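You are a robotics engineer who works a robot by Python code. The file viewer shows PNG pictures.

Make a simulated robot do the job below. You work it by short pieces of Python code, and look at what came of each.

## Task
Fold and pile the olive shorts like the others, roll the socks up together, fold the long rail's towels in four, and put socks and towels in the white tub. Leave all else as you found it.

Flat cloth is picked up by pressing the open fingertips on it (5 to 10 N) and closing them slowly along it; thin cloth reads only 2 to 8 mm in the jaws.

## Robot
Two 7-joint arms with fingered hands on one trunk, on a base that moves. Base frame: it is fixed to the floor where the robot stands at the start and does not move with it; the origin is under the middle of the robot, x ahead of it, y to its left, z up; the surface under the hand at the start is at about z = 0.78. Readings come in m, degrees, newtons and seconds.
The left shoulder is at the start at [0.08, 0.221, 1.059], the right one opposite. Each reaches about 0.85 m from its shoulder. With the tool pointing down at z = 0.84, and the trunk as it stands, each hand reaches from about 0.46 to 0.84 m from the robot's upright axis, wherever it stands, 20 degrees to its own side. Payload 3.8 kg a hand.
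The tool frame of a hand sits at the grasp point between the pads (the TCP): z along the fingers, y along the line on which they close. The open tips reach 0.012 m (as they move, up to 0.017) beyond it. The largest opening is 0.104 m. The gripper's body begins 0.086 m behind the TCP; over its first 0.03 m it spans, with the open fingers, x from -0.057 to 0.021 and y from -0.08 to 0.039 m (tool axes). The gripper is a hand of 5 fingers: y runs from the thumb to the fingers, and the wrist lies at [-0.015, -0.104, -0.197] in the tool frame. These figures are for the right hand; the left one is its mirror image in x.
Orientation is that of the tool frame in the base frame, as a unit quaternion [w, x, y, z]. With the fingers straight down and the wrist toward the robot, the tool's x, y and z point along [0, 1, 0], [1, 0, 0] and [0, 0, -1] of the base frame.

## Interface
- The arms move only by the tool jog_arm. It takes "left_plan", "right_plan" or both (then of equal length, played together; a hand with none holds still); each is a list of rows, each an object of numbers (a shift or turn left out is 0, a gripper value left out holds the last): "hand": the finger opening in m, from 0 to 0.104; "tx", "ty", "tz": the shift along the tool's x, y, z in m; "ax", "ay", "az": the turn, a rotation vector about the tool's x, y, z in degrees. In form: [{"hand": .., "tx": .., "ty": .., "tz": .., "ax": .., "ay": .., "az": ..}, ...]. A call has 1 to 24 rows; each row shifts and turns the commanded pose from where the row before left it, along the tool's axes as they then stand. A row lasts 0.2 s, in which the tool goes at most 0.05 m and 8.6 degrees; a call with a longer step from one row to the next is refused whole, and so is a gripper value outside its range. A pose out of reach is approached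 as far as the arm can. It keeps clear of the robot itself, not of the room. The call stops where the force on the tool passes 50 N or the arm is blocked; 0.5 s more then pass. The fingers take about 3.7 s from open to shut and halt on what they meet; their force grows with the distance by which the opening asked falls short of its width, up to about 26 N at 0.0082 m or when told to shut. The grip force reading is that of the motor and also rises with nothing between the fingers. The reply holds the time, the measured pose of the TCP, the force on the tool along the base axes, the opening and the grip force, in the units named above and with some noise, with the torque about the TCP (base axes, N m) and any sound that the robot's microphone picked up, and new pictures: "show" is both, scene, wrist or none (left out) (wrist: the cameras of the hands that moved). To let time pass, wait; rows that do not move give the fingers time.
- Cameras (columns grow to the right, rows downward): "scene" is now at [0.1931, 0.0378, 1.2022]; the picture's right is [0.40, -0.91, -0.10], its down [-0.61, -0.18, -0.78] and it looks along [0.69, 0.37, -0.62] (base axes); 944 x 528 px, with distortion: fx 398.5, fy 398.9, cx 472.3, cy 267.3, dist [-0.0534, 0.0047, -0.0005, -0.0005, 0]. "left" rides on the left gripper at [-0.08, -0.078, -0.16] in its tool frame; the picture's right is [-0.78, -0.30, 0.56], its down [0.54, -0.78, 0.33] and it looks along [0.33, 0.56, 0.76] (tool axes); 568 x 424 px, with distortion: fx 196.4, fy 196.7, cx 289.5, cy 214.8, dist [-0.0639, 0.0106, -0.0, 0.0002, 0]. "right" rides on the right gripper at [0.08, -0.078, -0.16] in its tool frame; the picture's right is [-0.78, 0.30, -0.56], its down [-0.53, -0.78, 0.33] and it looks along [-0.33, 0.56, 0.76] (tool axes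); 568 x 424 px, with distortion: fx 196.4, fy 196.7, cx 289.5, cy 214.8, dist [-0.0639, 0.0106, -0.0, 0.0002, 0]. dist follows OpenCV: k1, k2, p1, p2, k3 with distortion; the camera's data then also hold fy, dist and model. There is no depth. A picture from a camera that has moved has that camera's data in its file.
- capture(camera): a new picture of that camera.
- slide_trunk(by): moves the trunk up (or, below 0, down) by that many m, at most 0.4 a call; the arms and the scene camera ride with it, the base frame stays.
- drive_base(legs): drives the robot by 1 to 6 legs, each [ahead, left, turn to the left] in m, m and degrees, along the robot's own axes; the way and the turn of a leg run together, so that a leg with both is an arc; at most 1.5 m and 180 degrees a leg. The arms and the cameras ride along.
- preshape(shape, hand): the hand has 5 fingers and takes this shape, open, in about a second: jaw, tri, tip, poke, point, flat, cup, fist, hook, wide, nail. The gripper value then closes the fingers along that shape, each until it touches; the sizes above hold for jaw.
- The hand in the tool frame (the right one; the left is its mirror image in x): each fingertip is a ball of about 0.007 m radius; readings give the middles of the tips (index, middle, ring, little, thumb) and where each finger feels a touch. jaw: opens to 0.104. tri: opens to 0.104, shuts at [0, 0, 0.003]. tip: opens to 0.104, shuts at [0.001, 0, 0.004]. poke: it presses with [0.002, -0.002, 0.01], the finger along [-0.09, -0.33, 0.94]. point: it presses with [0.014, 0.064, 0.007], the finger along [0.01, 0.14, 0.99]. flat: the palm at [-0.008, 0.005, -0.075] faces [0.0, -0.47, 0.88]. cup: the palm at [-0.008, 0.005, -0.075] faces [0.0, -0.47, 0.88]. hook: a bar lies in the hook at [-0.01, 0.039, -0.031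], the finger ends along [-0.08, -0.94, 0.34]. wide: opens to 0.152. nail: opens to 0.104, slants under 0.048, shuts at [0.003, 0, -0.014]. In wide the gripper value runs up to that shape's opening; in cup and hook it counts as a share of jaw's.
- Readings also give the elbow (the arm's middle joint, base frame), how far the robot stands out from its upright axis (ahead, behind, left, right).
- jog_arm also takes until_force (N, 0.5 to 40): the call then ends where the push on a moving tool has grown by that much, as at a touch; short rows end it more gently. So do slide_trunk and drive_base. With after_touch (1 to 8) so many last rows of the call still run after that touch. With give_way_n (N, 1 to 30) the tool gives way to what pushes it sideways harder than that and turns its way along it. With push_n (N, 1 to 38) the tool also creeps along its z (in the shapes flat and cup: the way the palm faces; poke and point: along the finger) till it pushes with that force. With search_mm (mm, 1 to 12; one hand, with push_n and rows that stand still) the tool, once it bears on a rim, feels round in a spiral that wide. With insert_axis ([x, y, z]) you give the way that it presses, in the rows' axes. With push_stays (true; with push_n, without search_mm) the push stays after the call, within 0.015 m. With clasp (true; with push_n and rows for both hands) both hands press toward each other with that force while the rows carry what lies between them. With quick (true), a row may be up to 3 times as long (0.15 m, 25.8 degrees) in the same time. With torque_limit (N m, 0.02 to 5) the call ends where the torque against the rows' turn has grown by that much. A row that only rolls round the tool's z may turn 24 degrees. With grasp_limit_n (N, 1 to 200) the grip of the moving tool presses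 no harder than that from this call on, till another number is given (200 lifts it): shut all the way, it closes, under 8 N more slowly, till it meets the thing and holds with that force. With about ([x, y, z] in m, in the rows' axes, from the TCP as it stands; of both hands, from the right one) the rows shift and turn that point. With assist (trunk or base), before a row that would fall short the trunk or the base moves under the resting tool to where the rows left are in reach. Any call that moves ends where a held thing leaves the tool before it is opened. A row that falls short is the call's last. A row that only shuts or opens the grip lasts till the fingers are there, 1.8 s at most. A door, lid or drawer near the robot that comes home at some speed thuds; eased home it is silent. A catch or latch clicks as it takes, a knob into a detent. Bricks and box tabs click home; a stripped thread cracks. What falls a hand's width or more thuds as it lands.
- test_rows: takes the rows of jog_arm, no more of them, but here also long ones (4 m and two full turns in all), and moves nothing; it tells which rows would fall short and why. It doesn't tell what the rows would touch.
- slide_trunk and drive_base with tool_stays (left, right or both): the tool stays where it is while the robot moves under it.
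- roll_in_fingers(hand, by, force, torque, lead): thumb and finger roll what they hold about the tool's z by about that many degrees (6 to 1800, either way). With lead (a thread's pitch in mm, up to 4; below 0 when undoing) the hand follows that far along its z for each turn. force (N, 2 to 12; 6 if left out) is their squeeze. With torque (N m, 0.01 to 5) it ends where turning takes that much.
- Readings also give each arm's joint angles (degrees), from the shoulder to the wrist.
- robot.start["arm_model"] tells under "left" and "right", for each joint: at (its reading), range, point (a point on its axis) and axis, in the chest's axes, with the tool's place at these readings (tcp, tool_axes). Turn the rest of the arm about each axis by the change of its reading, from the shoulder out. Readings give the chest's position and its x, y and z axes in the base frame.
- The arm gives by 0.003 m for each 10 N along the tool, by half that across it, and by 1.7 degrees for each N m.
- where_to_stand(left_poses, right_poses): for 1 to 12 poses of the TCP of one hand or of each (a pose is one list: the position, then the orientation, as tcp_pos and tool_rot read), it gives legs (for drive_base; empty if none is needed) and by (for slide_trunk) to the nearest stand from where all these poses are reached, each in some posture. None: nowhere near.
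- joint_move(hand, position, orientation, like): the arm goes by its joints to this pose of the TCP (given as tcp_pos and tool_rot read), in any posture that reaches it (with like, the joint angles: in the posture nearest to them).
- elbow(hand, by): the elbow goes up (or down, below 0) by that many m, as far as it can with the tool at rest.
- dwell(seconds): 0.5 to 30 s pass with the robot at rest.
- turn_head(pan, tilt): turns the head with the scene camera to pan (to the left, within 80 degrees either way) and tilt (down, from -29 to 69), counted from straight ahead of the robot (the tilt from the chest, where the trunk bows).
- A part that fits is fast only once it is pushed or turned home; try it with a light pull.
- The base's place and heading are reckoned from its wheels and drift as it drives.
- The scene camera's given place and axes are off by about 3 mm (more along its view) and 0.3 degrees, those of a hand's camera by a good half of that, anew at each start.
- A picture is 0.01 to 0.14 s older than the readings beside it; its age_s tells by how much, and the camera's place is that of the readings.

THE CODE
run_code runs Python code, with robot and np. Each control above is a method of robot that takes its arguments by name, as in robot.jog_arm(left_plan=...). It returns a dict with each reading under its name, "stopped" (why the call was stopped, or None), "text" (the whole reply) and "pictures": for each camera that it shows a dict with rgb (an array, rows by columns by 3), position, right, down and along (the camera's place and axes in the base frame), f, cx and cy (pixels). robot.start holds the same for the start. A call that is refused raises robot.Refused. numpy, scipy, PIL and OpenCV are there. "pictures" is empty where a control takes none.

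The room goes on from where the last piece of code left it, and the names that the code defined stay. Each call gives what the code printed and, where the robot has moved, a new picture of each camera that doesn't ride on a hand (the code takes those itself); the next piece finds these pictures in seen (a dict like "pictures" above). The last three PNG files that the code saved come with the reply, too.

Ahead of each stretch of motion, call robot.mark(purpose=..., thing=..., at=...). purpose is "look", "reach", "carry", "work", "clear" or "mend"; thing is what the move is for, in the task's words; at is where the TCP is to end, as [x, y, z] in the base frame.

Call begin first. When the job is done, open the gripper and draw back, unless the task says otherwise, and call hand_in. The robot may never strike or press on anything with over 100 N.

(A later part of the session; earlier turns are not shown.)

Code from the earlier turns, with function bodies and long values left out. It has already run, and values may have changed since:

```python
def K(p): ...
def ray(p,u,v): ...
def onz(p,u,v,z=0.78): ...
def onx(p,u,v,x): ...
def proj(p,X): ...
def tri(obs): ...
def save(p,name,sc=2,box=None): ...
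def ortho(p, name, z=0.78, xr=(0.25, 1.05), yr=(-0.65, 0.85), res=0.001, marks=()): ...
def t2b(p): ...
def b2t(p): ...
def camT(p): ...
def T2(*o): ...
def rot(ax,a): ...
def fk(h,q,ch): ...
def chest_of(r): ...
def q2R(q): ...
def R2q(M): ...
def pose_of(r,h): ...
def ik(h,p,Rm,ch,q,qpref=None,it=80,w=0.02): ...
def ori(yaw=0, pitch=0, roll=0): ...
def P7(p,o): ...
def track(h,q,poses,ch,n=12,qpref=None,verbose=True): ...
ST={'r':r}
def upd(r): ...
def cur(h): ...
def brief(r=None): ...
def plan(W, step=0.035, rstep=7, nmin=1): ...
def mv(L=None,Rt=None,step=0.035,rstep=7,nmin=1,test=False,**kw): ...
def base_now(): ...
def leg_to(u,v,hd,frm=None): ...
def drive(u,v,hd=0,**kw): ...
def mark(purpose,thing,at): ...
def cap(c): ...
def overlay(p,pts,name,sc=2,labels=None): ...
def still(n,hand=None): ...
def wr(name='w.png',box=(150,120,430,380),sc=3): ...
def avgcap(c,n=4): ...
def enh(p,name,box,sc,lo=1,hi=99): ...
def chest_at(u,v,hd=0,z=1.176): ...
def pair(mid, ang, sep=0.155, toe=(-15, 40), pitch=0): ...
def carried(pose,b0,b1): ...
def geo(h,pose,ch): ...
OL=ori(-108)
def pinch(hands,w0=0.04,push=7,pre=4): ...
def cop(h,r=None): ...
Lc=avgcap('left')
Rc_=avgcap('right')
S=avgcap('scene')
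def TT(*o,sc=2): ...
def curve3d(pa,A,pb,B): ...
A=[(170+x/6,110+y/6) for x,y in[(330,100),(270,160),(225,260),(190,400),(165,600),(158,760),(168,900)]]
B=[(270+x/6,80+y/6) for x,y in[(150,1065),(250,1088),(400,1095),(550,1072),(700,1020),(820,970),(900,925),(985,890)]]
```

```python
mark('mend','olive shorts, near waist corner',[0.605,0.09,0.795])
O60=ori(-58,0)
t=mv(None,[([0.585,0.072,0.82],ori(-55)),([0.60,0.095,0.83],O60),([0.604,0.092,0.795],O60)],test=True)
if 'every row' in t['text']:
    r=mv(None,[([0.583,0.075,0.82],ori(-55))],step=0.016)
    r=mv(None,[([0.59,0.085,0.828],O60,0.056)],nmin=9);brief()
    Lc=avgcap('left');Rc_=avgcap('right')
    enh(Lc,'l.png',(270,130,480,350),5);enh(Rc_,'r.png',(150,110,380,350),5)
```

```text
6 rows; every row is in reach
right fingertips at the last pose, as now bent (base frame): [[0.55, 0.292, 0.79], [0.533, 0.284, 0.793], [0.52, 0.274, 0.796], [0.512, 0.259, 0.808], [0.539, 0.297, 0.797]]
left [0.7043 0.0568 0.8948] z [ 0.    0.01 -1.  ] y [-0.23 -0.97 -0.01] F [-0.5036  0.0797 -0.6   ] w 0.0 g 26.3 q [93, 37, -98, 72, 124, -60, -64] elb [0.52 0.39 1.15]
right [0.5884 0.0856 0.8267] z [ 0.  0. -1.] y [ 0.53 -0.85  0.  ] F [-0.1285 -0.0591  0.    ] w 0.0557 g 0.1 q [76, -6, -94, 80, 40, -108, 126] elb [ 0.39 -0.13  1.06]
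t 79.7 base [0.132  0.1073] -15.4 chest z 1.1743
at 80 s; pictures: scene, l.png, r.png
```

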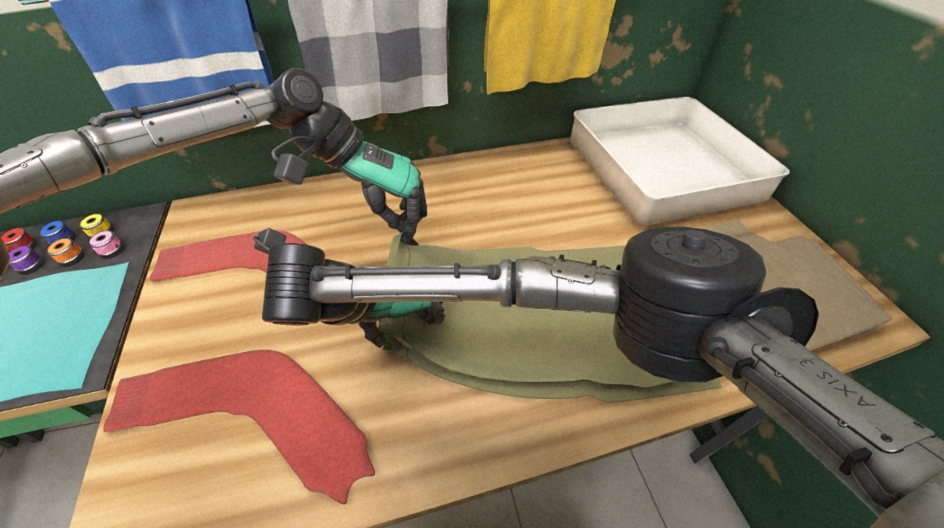

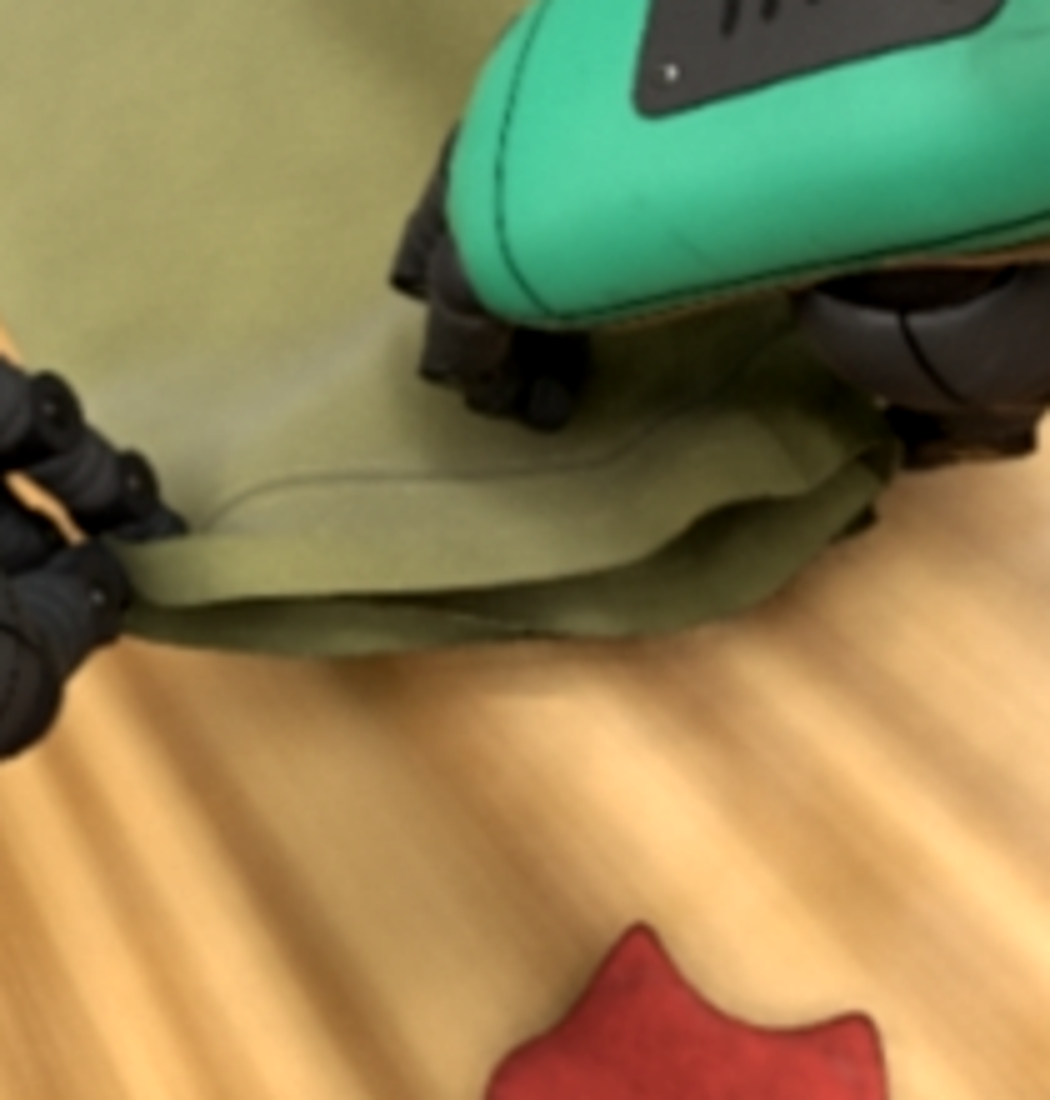

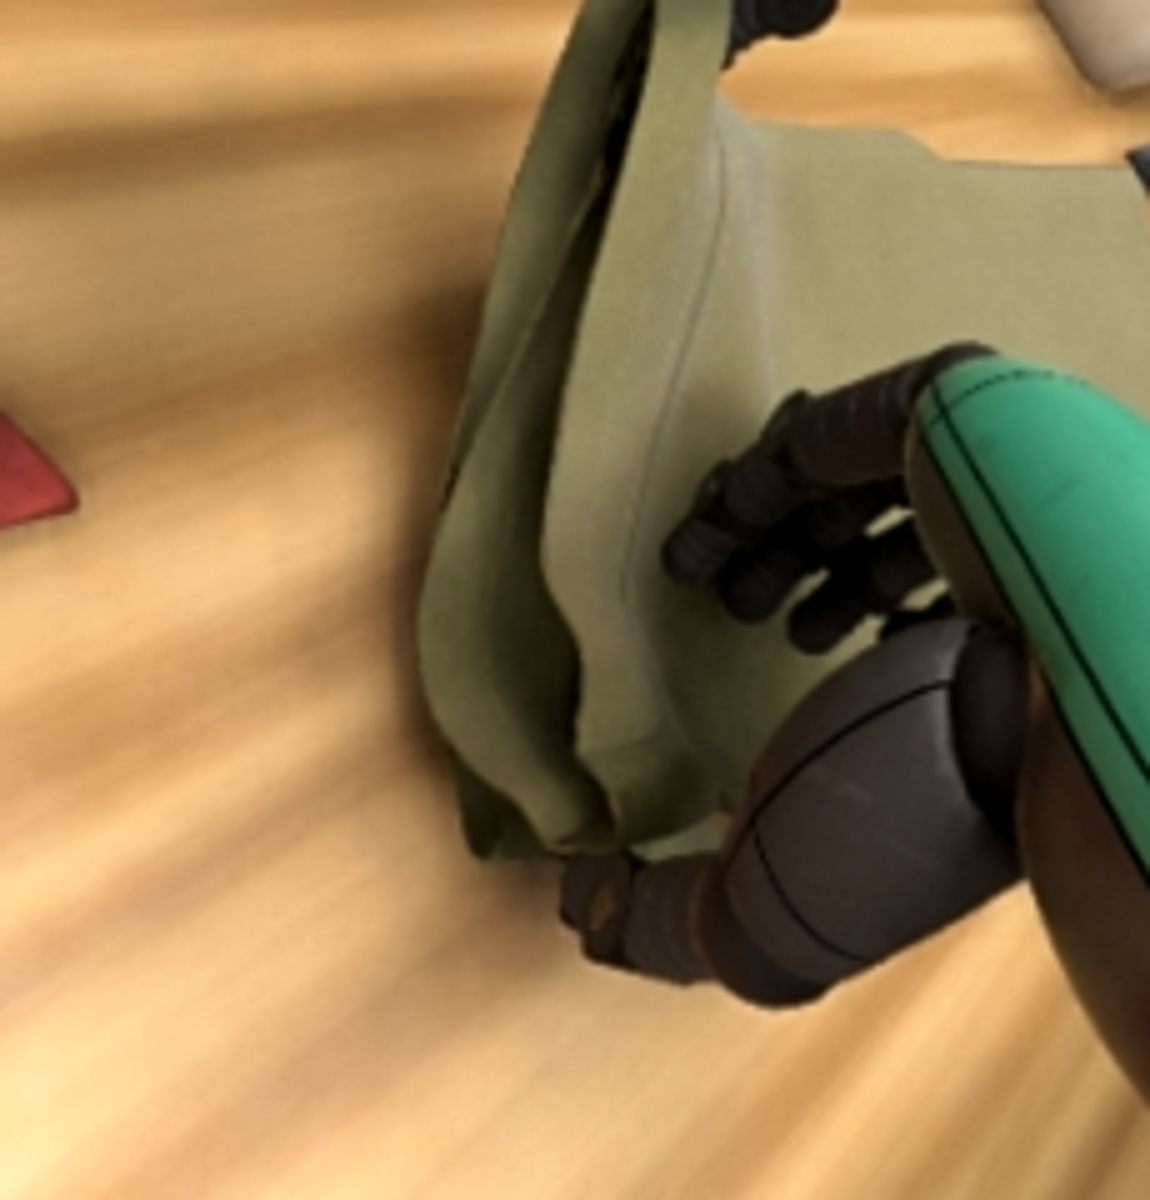

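```python
OS=ori(-58,17)
def tcp_for(Rm,tip,off): return np.array(tip,float)-Rm@np.array(off)
th=[0,-0.036,0.003]
p1=tcp_for(OS,[0.592,0.14,0.815],th);p2=tcp_for(OS,[0.594,0.137,0.7885],th);p3=tcp_for(OS,[0.612,0.107,0.7885],th)
print(p1,p2,p3)
t=mv(None,[(p1,OS),(p2,OS),(p3,OS)],test=True)
if 'every row' in t['text']:
    r=mv(None,[(p1,OS),(p2,OS)],step=0.012);brief()
    Lc=avgcap('left');Rc_=avgcap('right')
    enh(Lc,'l.png',(270,130,480,350),5);enh(Rc_,'r.png',(150,110,380,350),5)
```

```text
[0.6098 0.1115 0.8284] [0.6118 0.1085 0.8019] [0.6298 0.0785 0.8019]
5 rows; every row is in reach
right fingertips at the last pose, as now bent (base frame): [[0.595, 0.275, 0.808], [0.585, 0.261, 0.809], [0.574, 0.25, 0.811], [0.562, 0.238, 0.824], [0.537, 0.313, 0.789]]
left [0.7043 0.0569 0.8947] z [ 0.    0.01 -1.  ] y [-0.23 -0.97 -0.01] F [-0.3752  0.1388 -1.1   ] w 0.0 g 26.0 q [93, 37, -98, 72, 124, -60, -64] elb [0.52 0.39 1.15]
right [0.6112 0.1081 0.8026] z [ 0.15 -0.25 -0.96] y [ 0.5  -0.81  0.29] F [-0.4895 -0.4587  0.5   ] w 0.0563 g 0.0 q [66, -21, -97, 58, 19, -111, 121] elb [ 0.37 -0.05  1.03]
t 81.3 base [0.1319 0.1073] -15.4 chest z 1.1742
at 81 s; pictures: scene, l.png, r.png
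```

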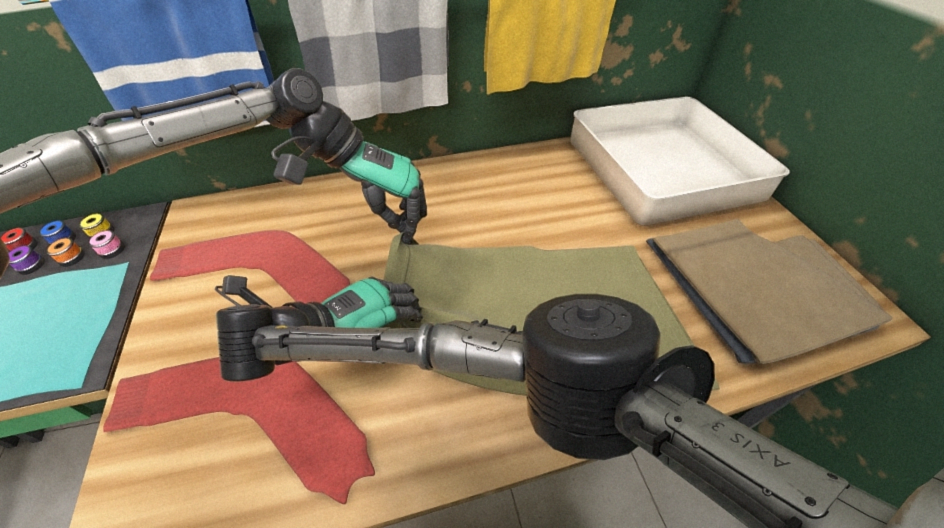

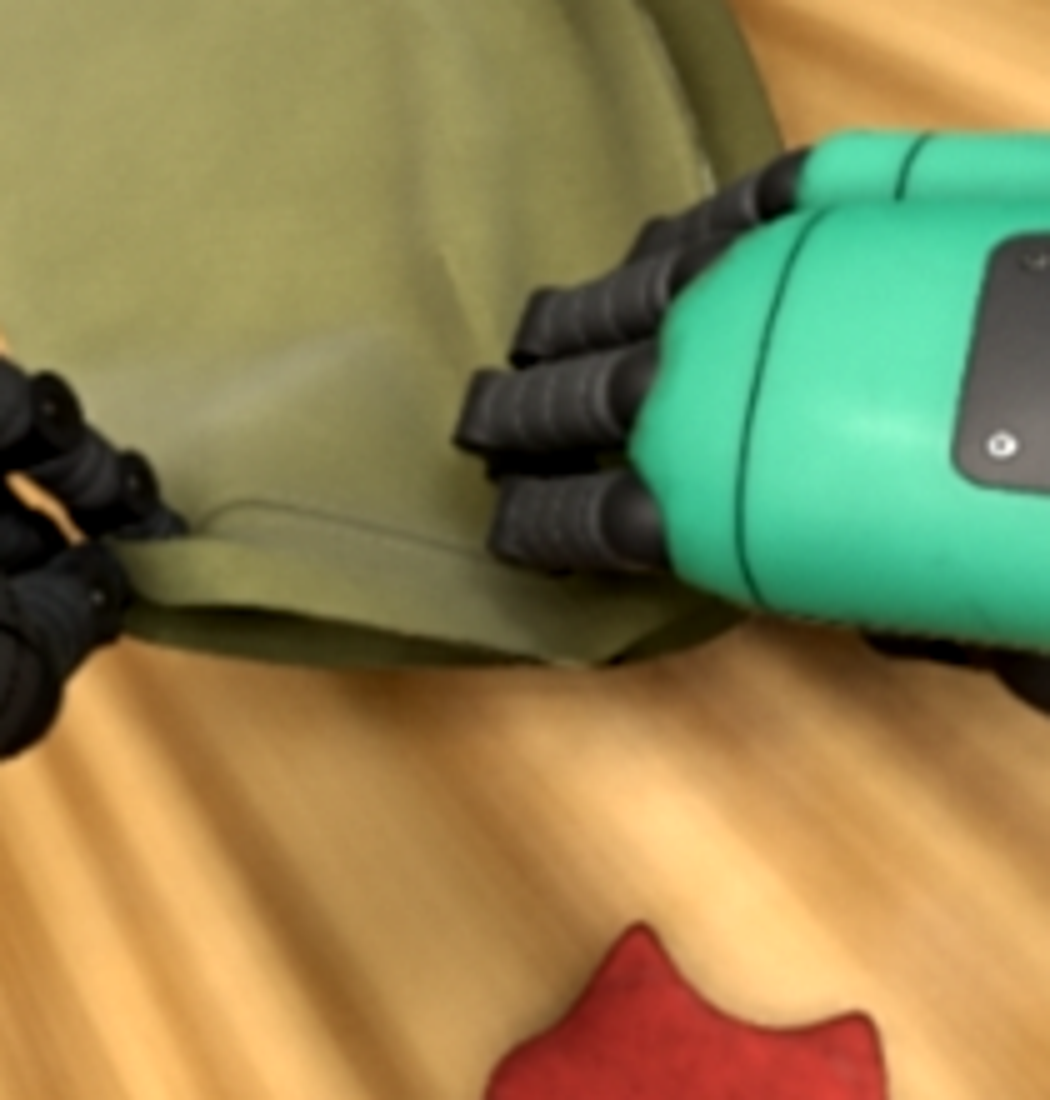

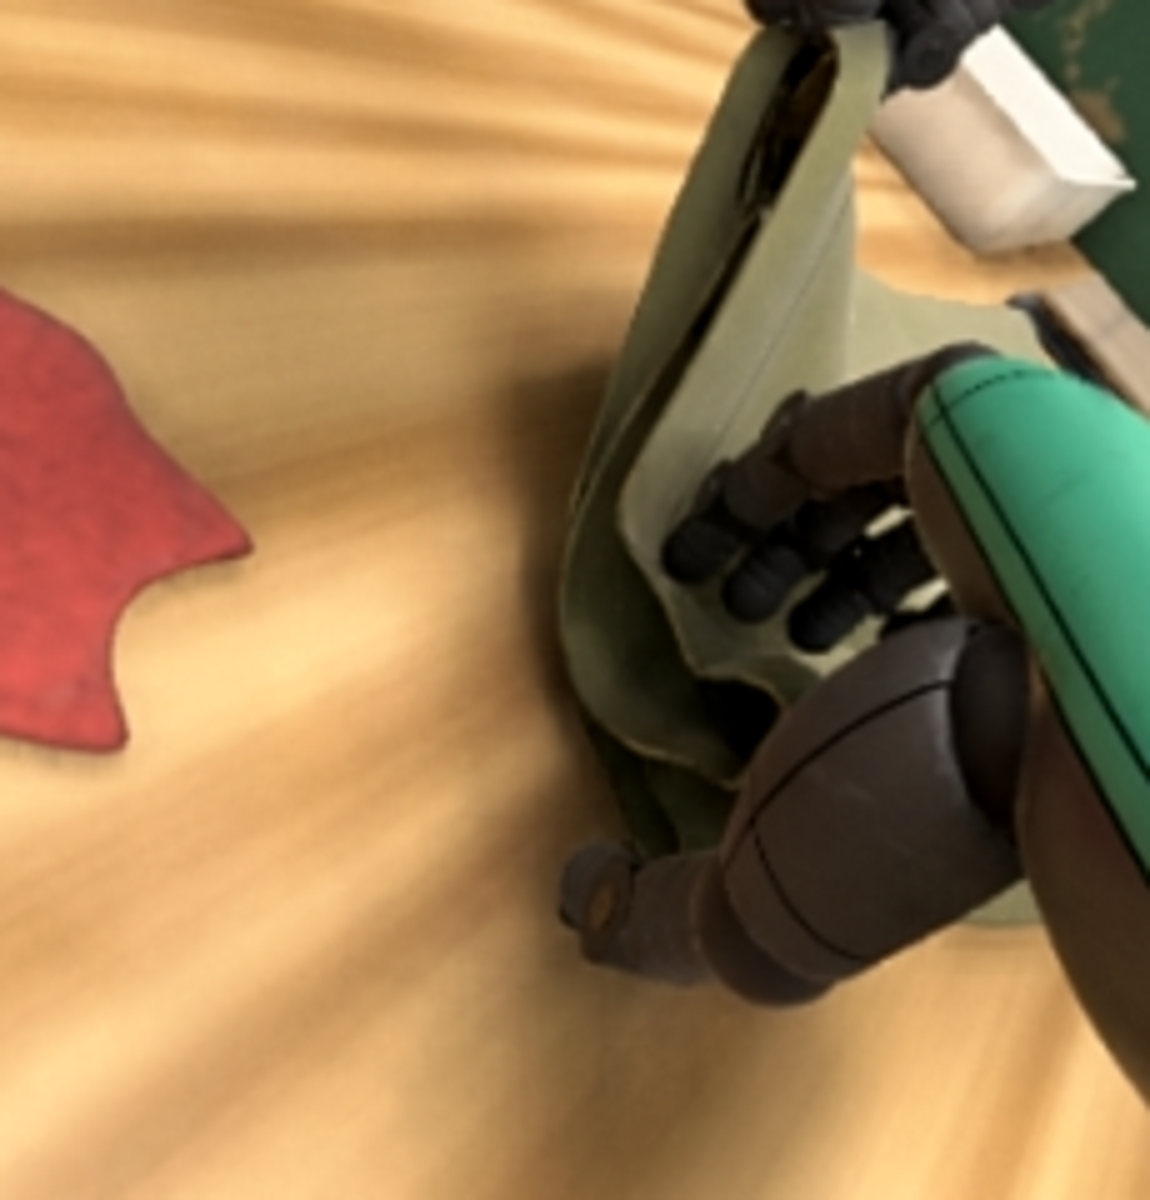

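```python
p3a=tcp_for(OS,[0.606,0.128,0.7865],th);p3=tcp_for(OS,[0.616,0.102,0.7865],th)
r=mv(None,[(p3a,OS),(p3,OS)],step=0.008);brief()
Lc=avgcap('left');Rc_=avgcap('right')
enh(Lc,'l.png',(270,130,480,350),5);enh(Rc_,'r.png',(170,110,400,350),5)
```

```text
left [0.7041 0.0567 0.8947] z [ 0.    0.01 -1.  ] y [-0.23 -0.97 -0.01] F [-0.1979 -0.2467 -0.9   ] w 0.0 g 26.0 q [93, 37, -98, 72, 124, -60, -64] elb [0.52 0.39 1.15]
right [0.6342 0.0739 0.8002] z [ 0.15 -0.25 -0.96] y [ 0.51 -0.81  0.29] F [-0.7194  1.2257  2.5   ] w 0.0476 g 2.6 q [66, -16, -93, 59, 14, -108, 117] elb [ 0.37 -0.08  1.03]
t 83.0 base [0.132  0.1073] -15.4 chest z 1.1744
  | right_touch: [-, -, -, -, [0.0054, -0.0347, 0.0116]]
at 83 s; pictures: scene, l.png, r.png
```

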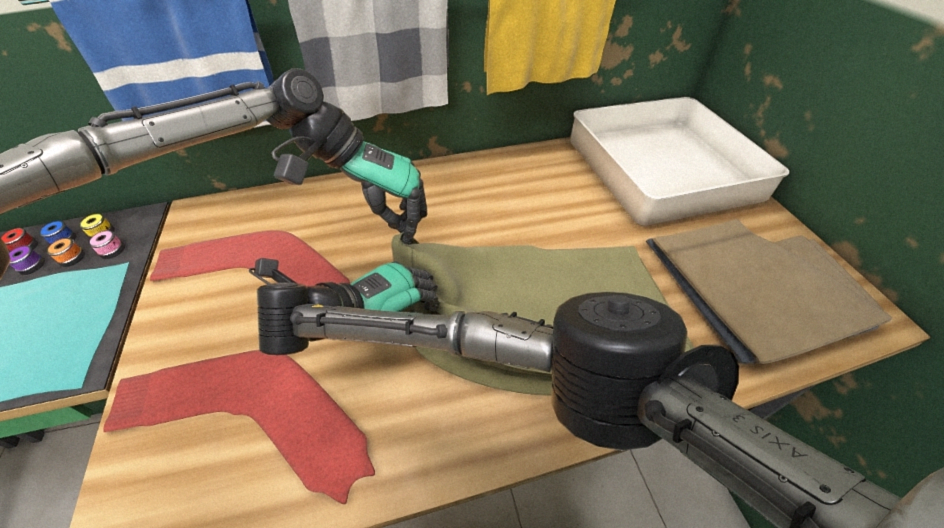

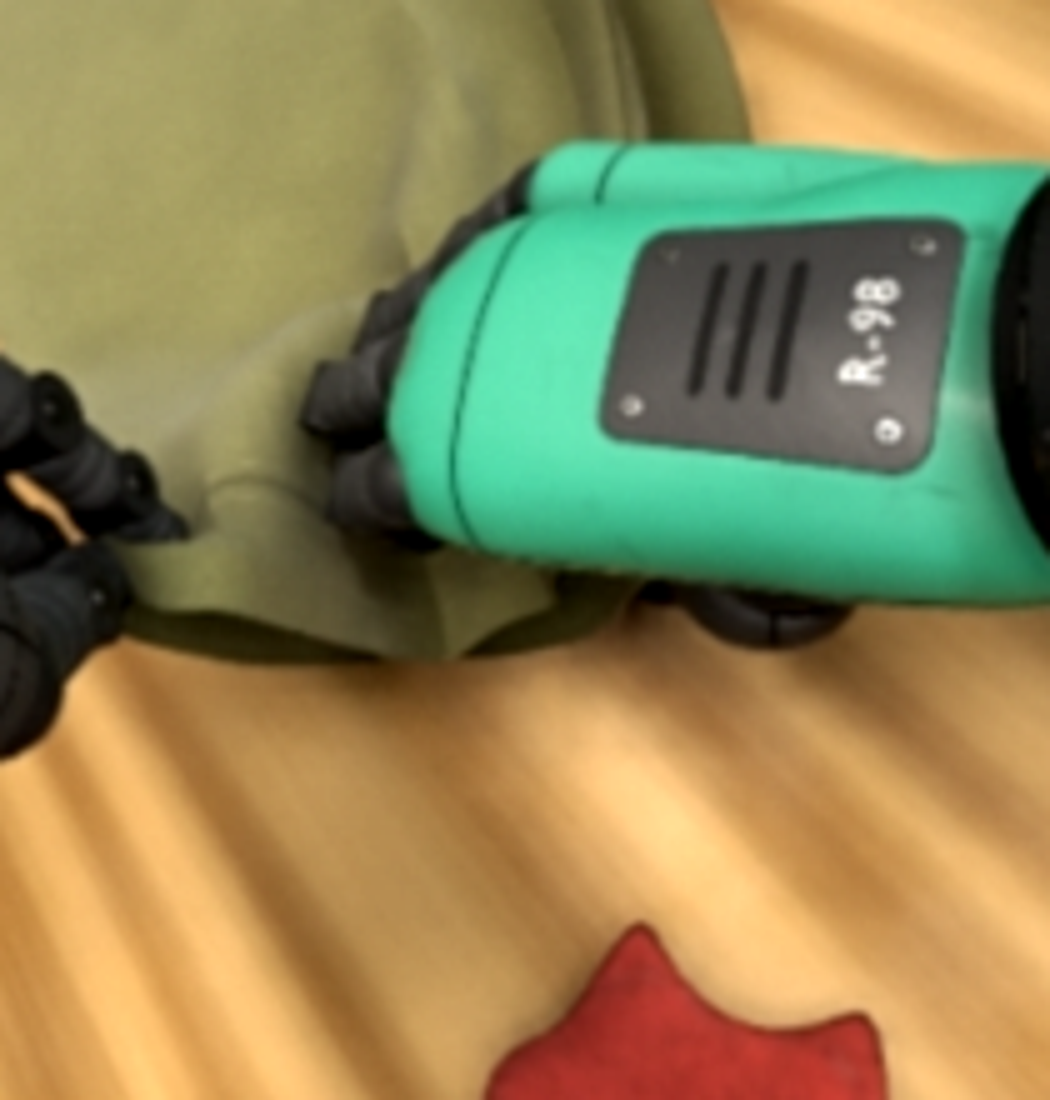

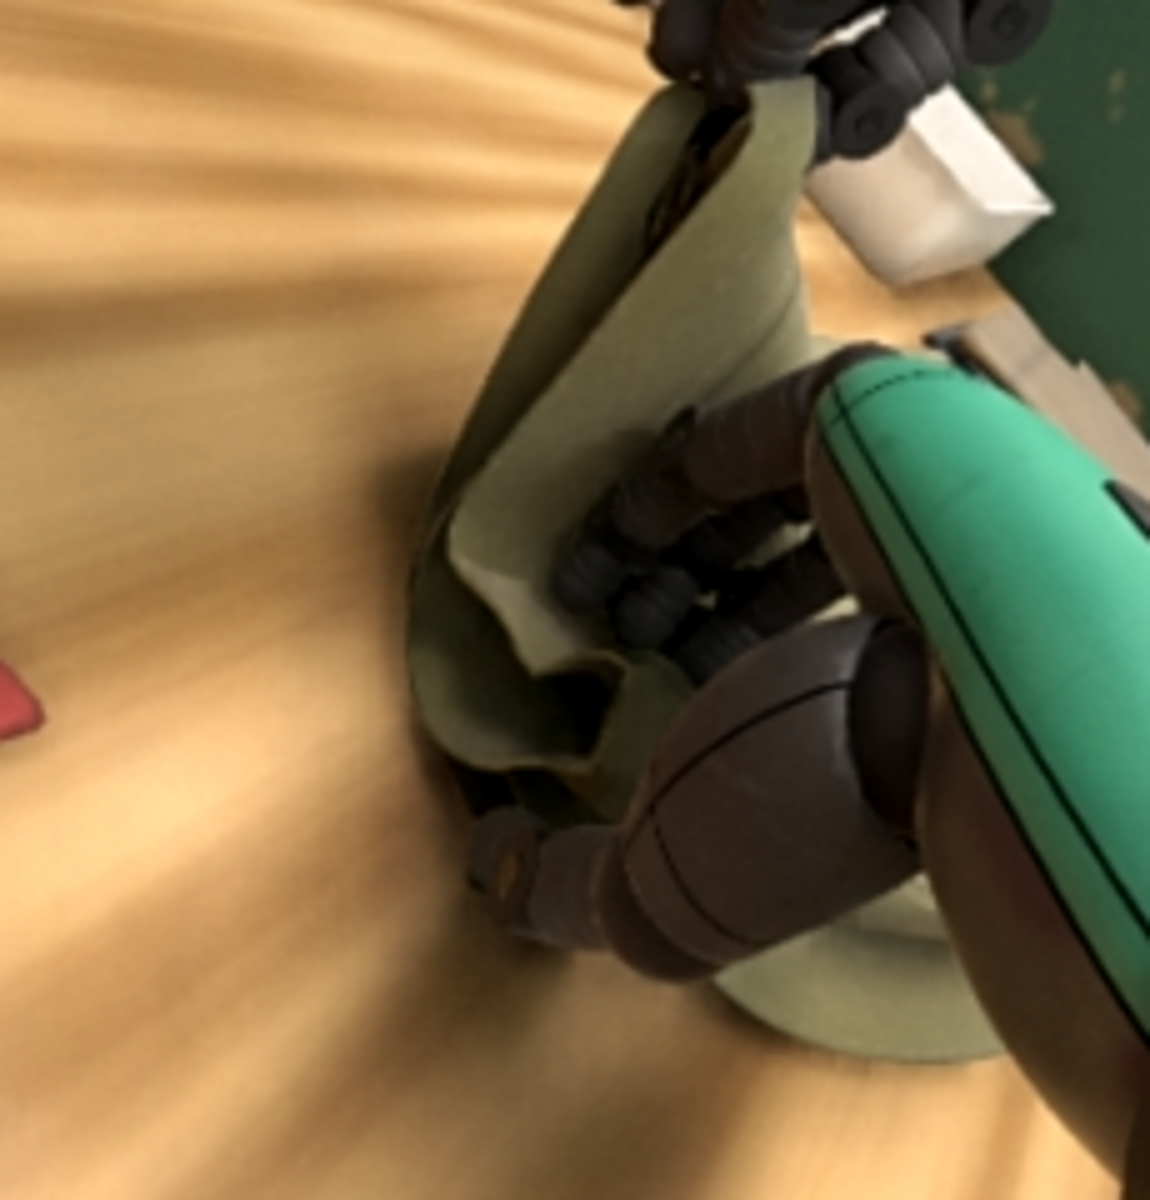

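```python
ws=[0.05,0.045,0.04,0.035,0.03,0.025,0.02,0.015,0.01,0.0]
rows=[{'hand':w,'ty':-0.0022,'tx':0.0006} for w in ws]+still(4,0.0)
r=upd(robot.jog_arm(right_plan=rows));brief();print(r['right_fingertips'])
Lc=avgcap('left');Rc_=avgcap('right')
enh(Lc,'l.png',(270,130,480,350),5);enh(Rc_,'r.png',(170,110,400,350),5)
```

```text
left [0.704  0.0567 0.8941] z [ 0.    0.01 -1.  ] y [-0.23 -0.97 -0.01] F [-0.7747  0.4998 -2.7   ] w 0.0 g 26.1 q [93, 37, -98, 72, 124, -60, -64] elb [0.52 0.39 1.15]
right [0.6279 0.0946 0.7942] z [ 0.16 -0.25 -0.96] y [ 0.51 -0.81  0.3 ] F [ 0.3931 -1.5315  3.6   ] w 0.009 g 25.8 q [64, -20, -94, 54, 14, -108, 118] elb [ 0.36 -0.05  1.03]
t 86.5 base [0.132  0.1073] -15.4 chest z 1.1745
[[0.0049, 0.0144, 0.0043], [-0.0107, 0.0126, 0.0046], [-0.0277, 0.0079, 0.0012], [-0.042, 0.0098, -0.0115], [0.0018, 0.0012, -0.0018]]
at 87 s; pictures: scene, l.png, r.png
```

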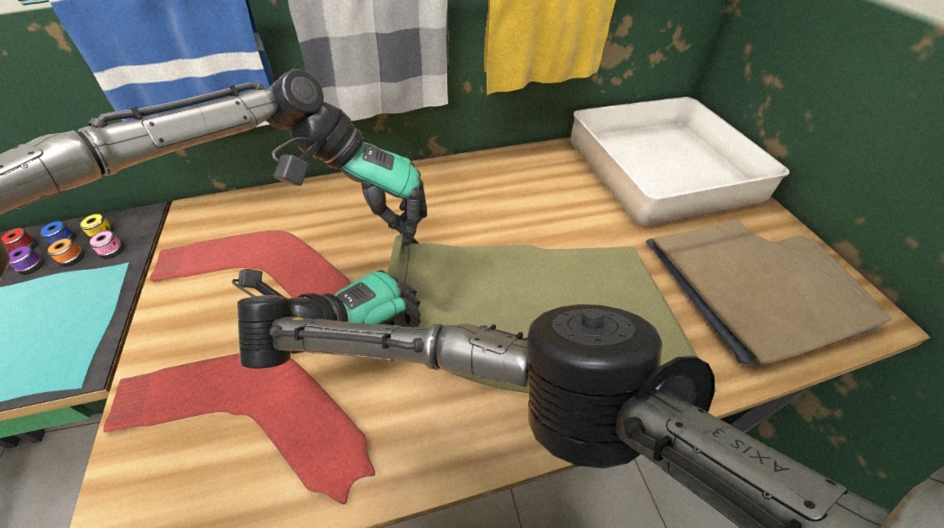

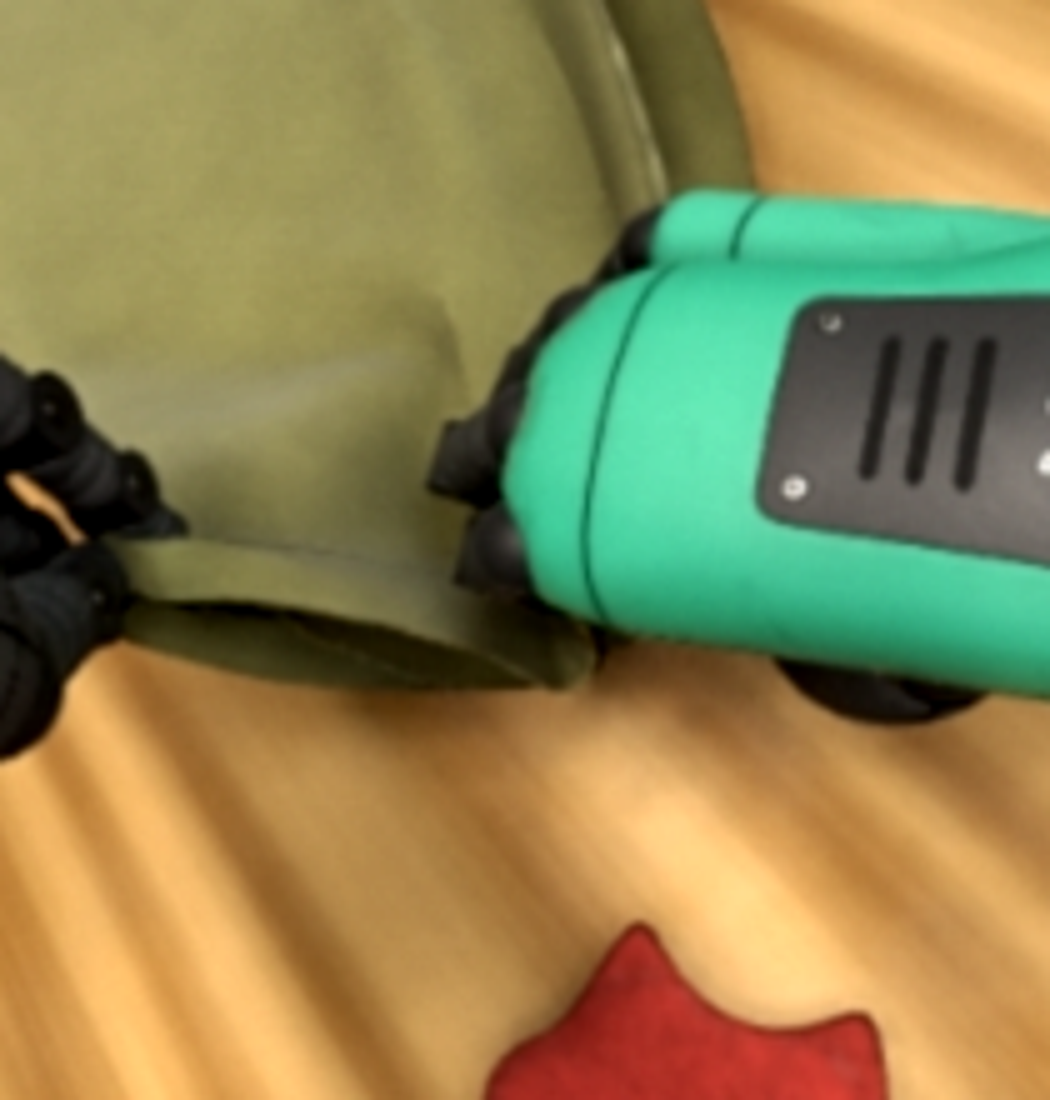

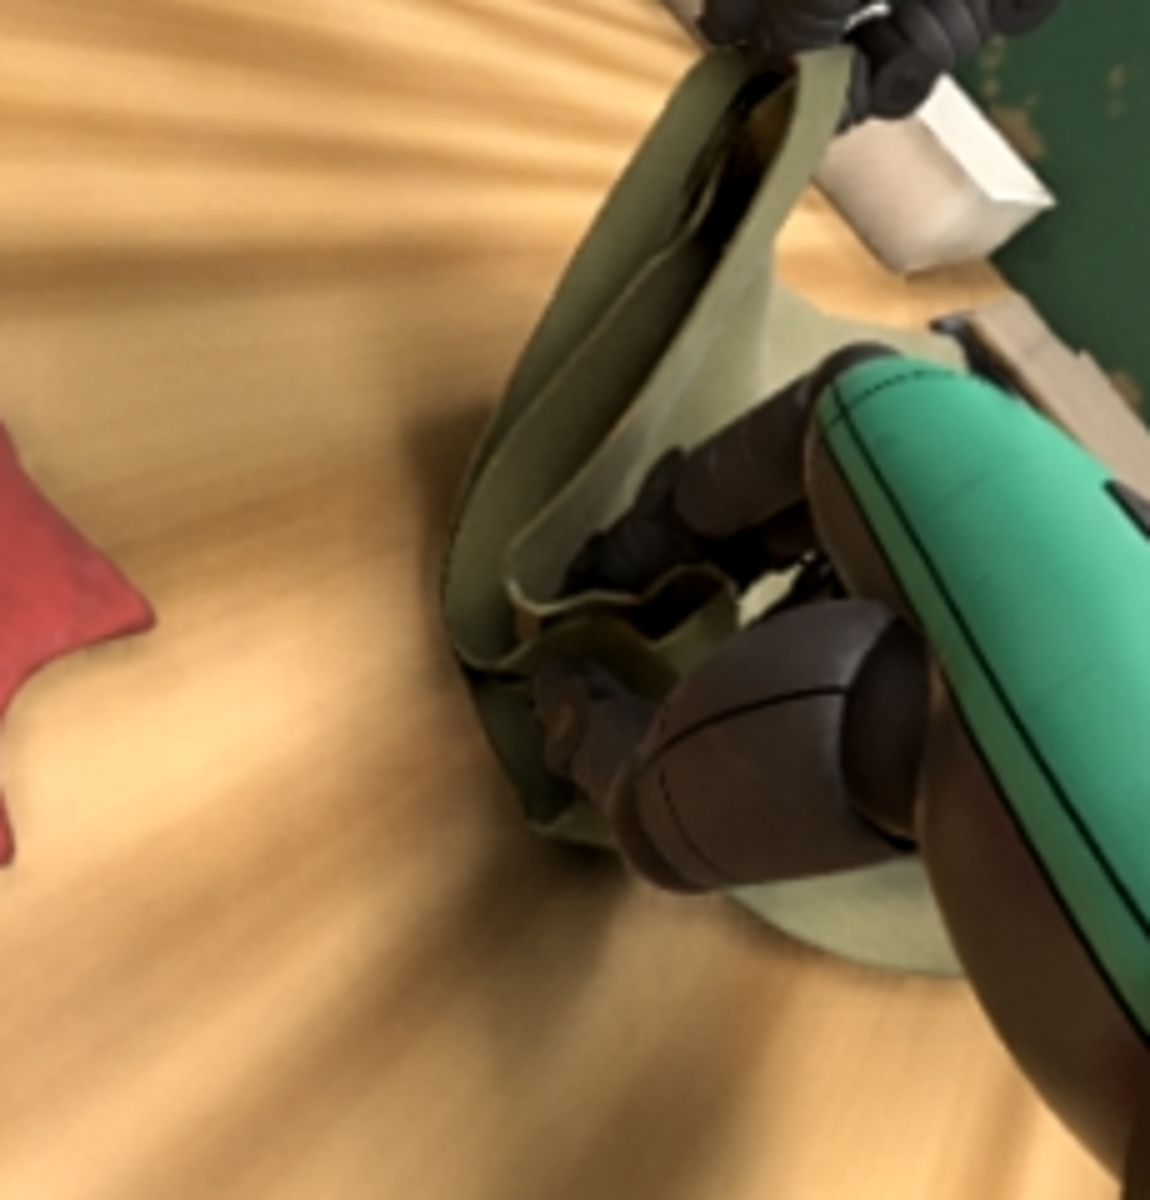

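```python
r=mv(None,[([0.612,0.085,0.825],ori(-56,12)),([0.587,0.058,0.885],ori(-50,0))],step=0.014);brief()
Lc=avgcap('left');Rc_=avgcap('right')
enh(Lc,'l.png',(270,80,480,310),5);enh(Rc_,'r.png',(170,110,400,350),5)
```

```text
left [0.7044 0.0562 0.895 ] z [ 0.    0.01 -1.  ] y [-0.23 -0.97 -0.01] F [-0.0938  0.0347 -0.2   ] w 0.0 g 25.6 q [94, 37, -98, 72, 124, -60, -64] elb [0.52 0.39 1.15]
right [0.5877 0.0576 0.8834] z [ 0.01  0.   -1.  ] y [ 0.64 -0.77 -0.  ] F [ 0.4445  0.0488 -0.9   ] w 0.0076 g 25.8 q [76, 3, -85, 93, 36, -113, 116] elb [ 0.39 -0.18  1.07]
t 88.8 base [0.132  0.1073] -15.4 chest z 1.1736
at 89 s; pictures: scene, l.png, r.png
```

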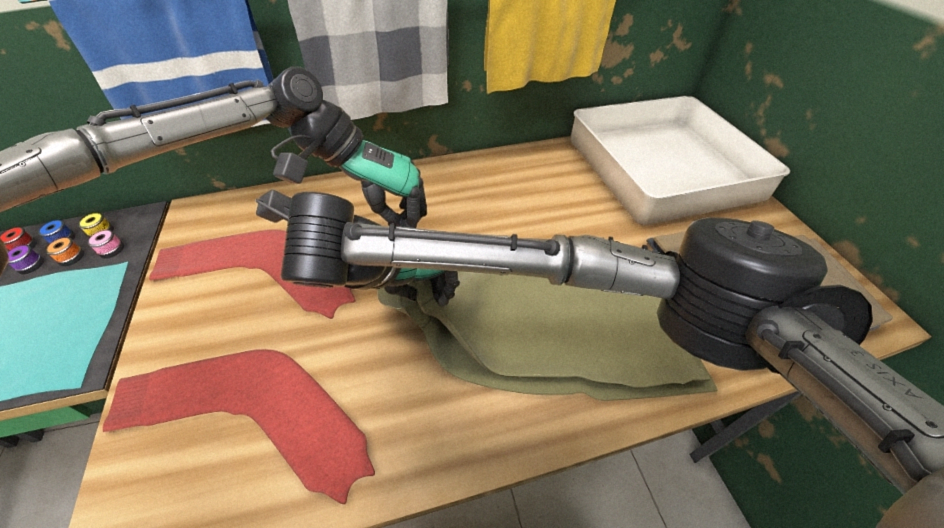

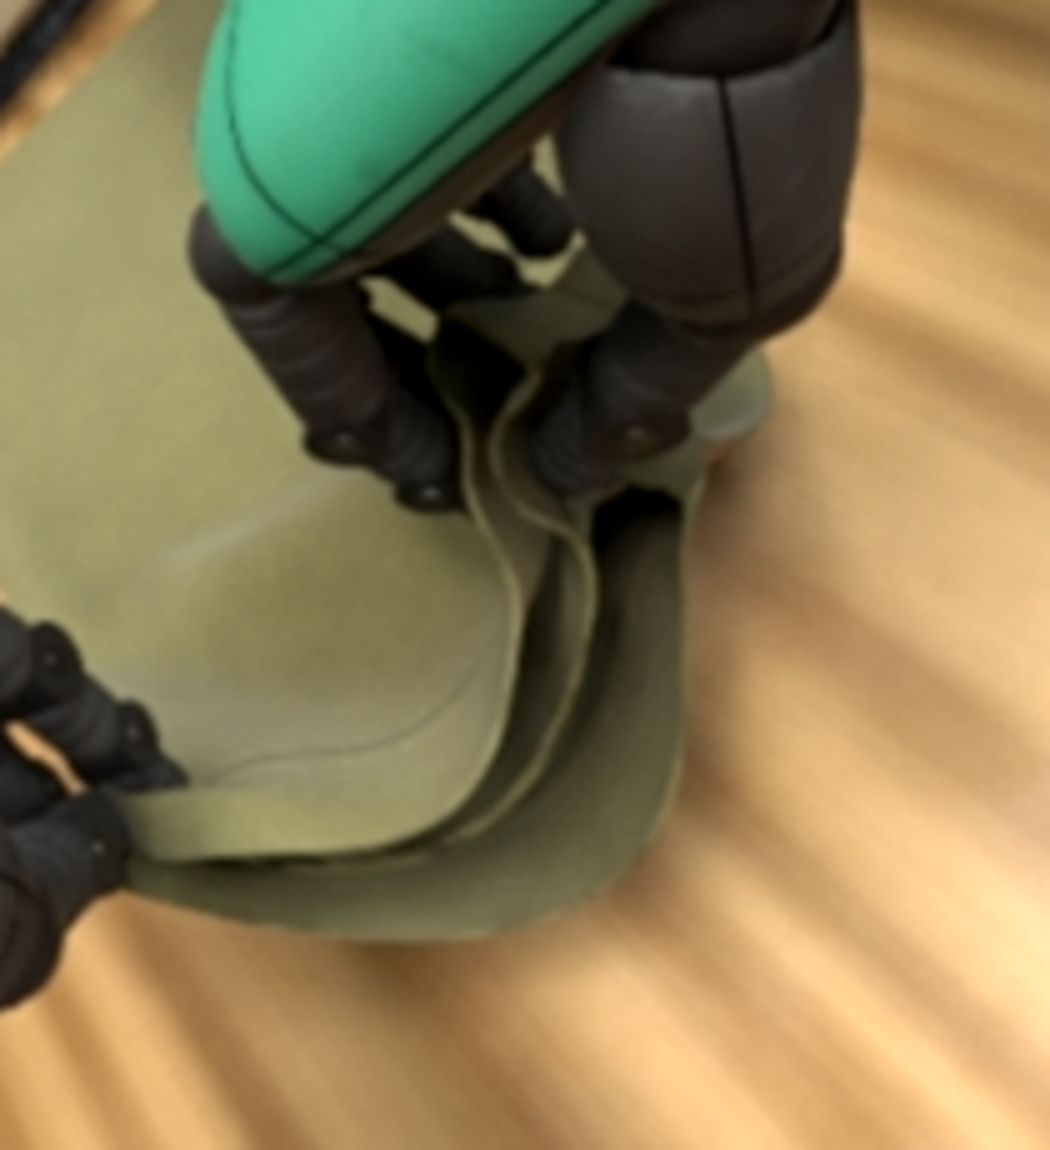

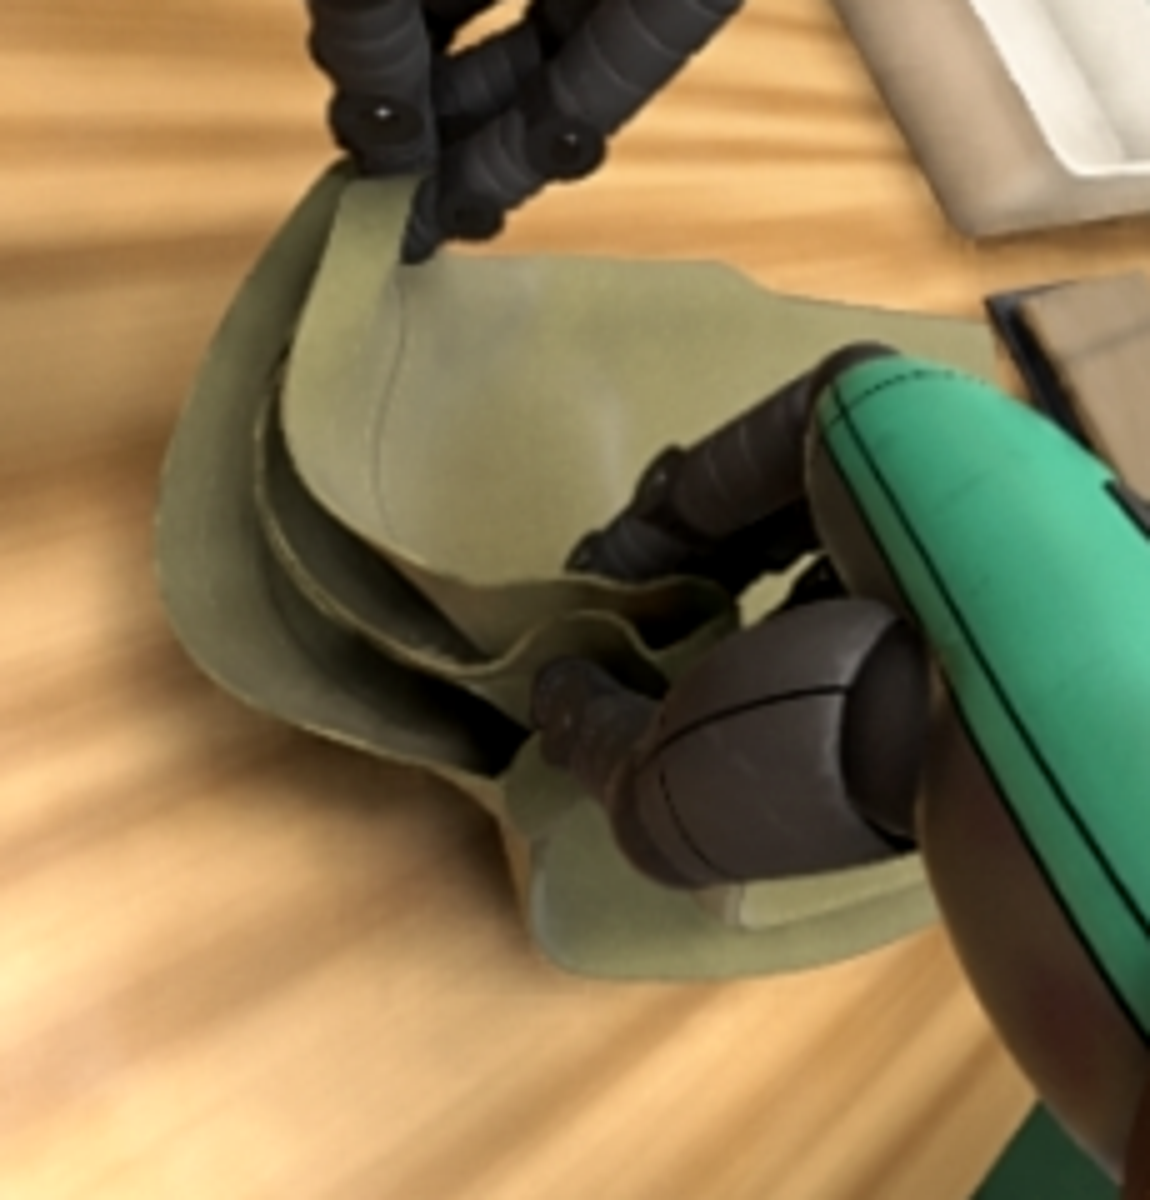

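```python
B1=base_now();B2=(0.17,-0.11,-22);SEP=0.132
toe=(-22,32)
top=pair([0.61,-0.485,1.28],0,SEP,toe)
seq=[pair([0.635,0.02,0.97],-82,SEP,(-15,40)),pair([0.625,-0.05,1.08],-66,SEP,(-18,38)),pair([0.615,-0.13,1.19],-42,SEP,(-20,35)),pair([0.61,-0.19,1.27],-16,SEP,toe),tuple(carried(p,B2,B1) for p in top)]
Lw=[p[0] for p in seq];Rw=[p[1] for p in seq];print(Lw[-1][0],Rw[-1][0])
t=mv(Lw,Rw,test=True,step=0.04,rstep=8)
if 'every row' in t['text']:
    mark('carry','olive shorts',Lw[-1][0])
    r=mv(Lw,Rw,step=0.028,rstep=5.5);brief()
    save(cap('left'),'l.png');save(cap('right'),'r.png')
```

```text
[ 0.6046 -0.1491  1.28  ] [ 0.6198 -0.2802  1.28  ]
17 rows; every row is in reach
left fingertips at the last pose, as now bent (base frame): [[0.629, 0.059, 1.274], [0.619, 0.082, 1.278], [0.616, 0.098, 1.279], [0.617, 0.112, 1.292], [0.625, 0.071, 1.283]]
right fingertips at the last pose, as now bent (base frame): [[0.684, -0.03, 1.276], [0.696, -0.041, 1.276], [0.708, -0.054, 1.279], [0.721, -0.061, 1.292], [0.68, -0.044, 1.281]]
left [ 0.6035 -0.1486  1.2799] z [ 0.  0. -1.] y [ 0.97 -0.26  0.  ] F [ 0.1529 -0.1632 -0.6   ] w 0.0 g 26.6 q [143, -7, -103, 53, 106, -85, 58] elb [0.41 0.19 1.37]
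right [ 0.6222 -0.2798  1.2784] z [-0.01  0.   -1.  ] y [ 0.78  0.62 -0.  ] F [-0.3508 -0.0835 -1.8   ] w 0.0062 g 26.5 q [118, 37, -65, 53, 103, -99, -28] elb [ 0.29 -0.33  1.27]
t 95.6 base [0.132  0.1073] -15.4 chest z 1.1748
at 96 s; pictures: scene, l.png, r.png
```

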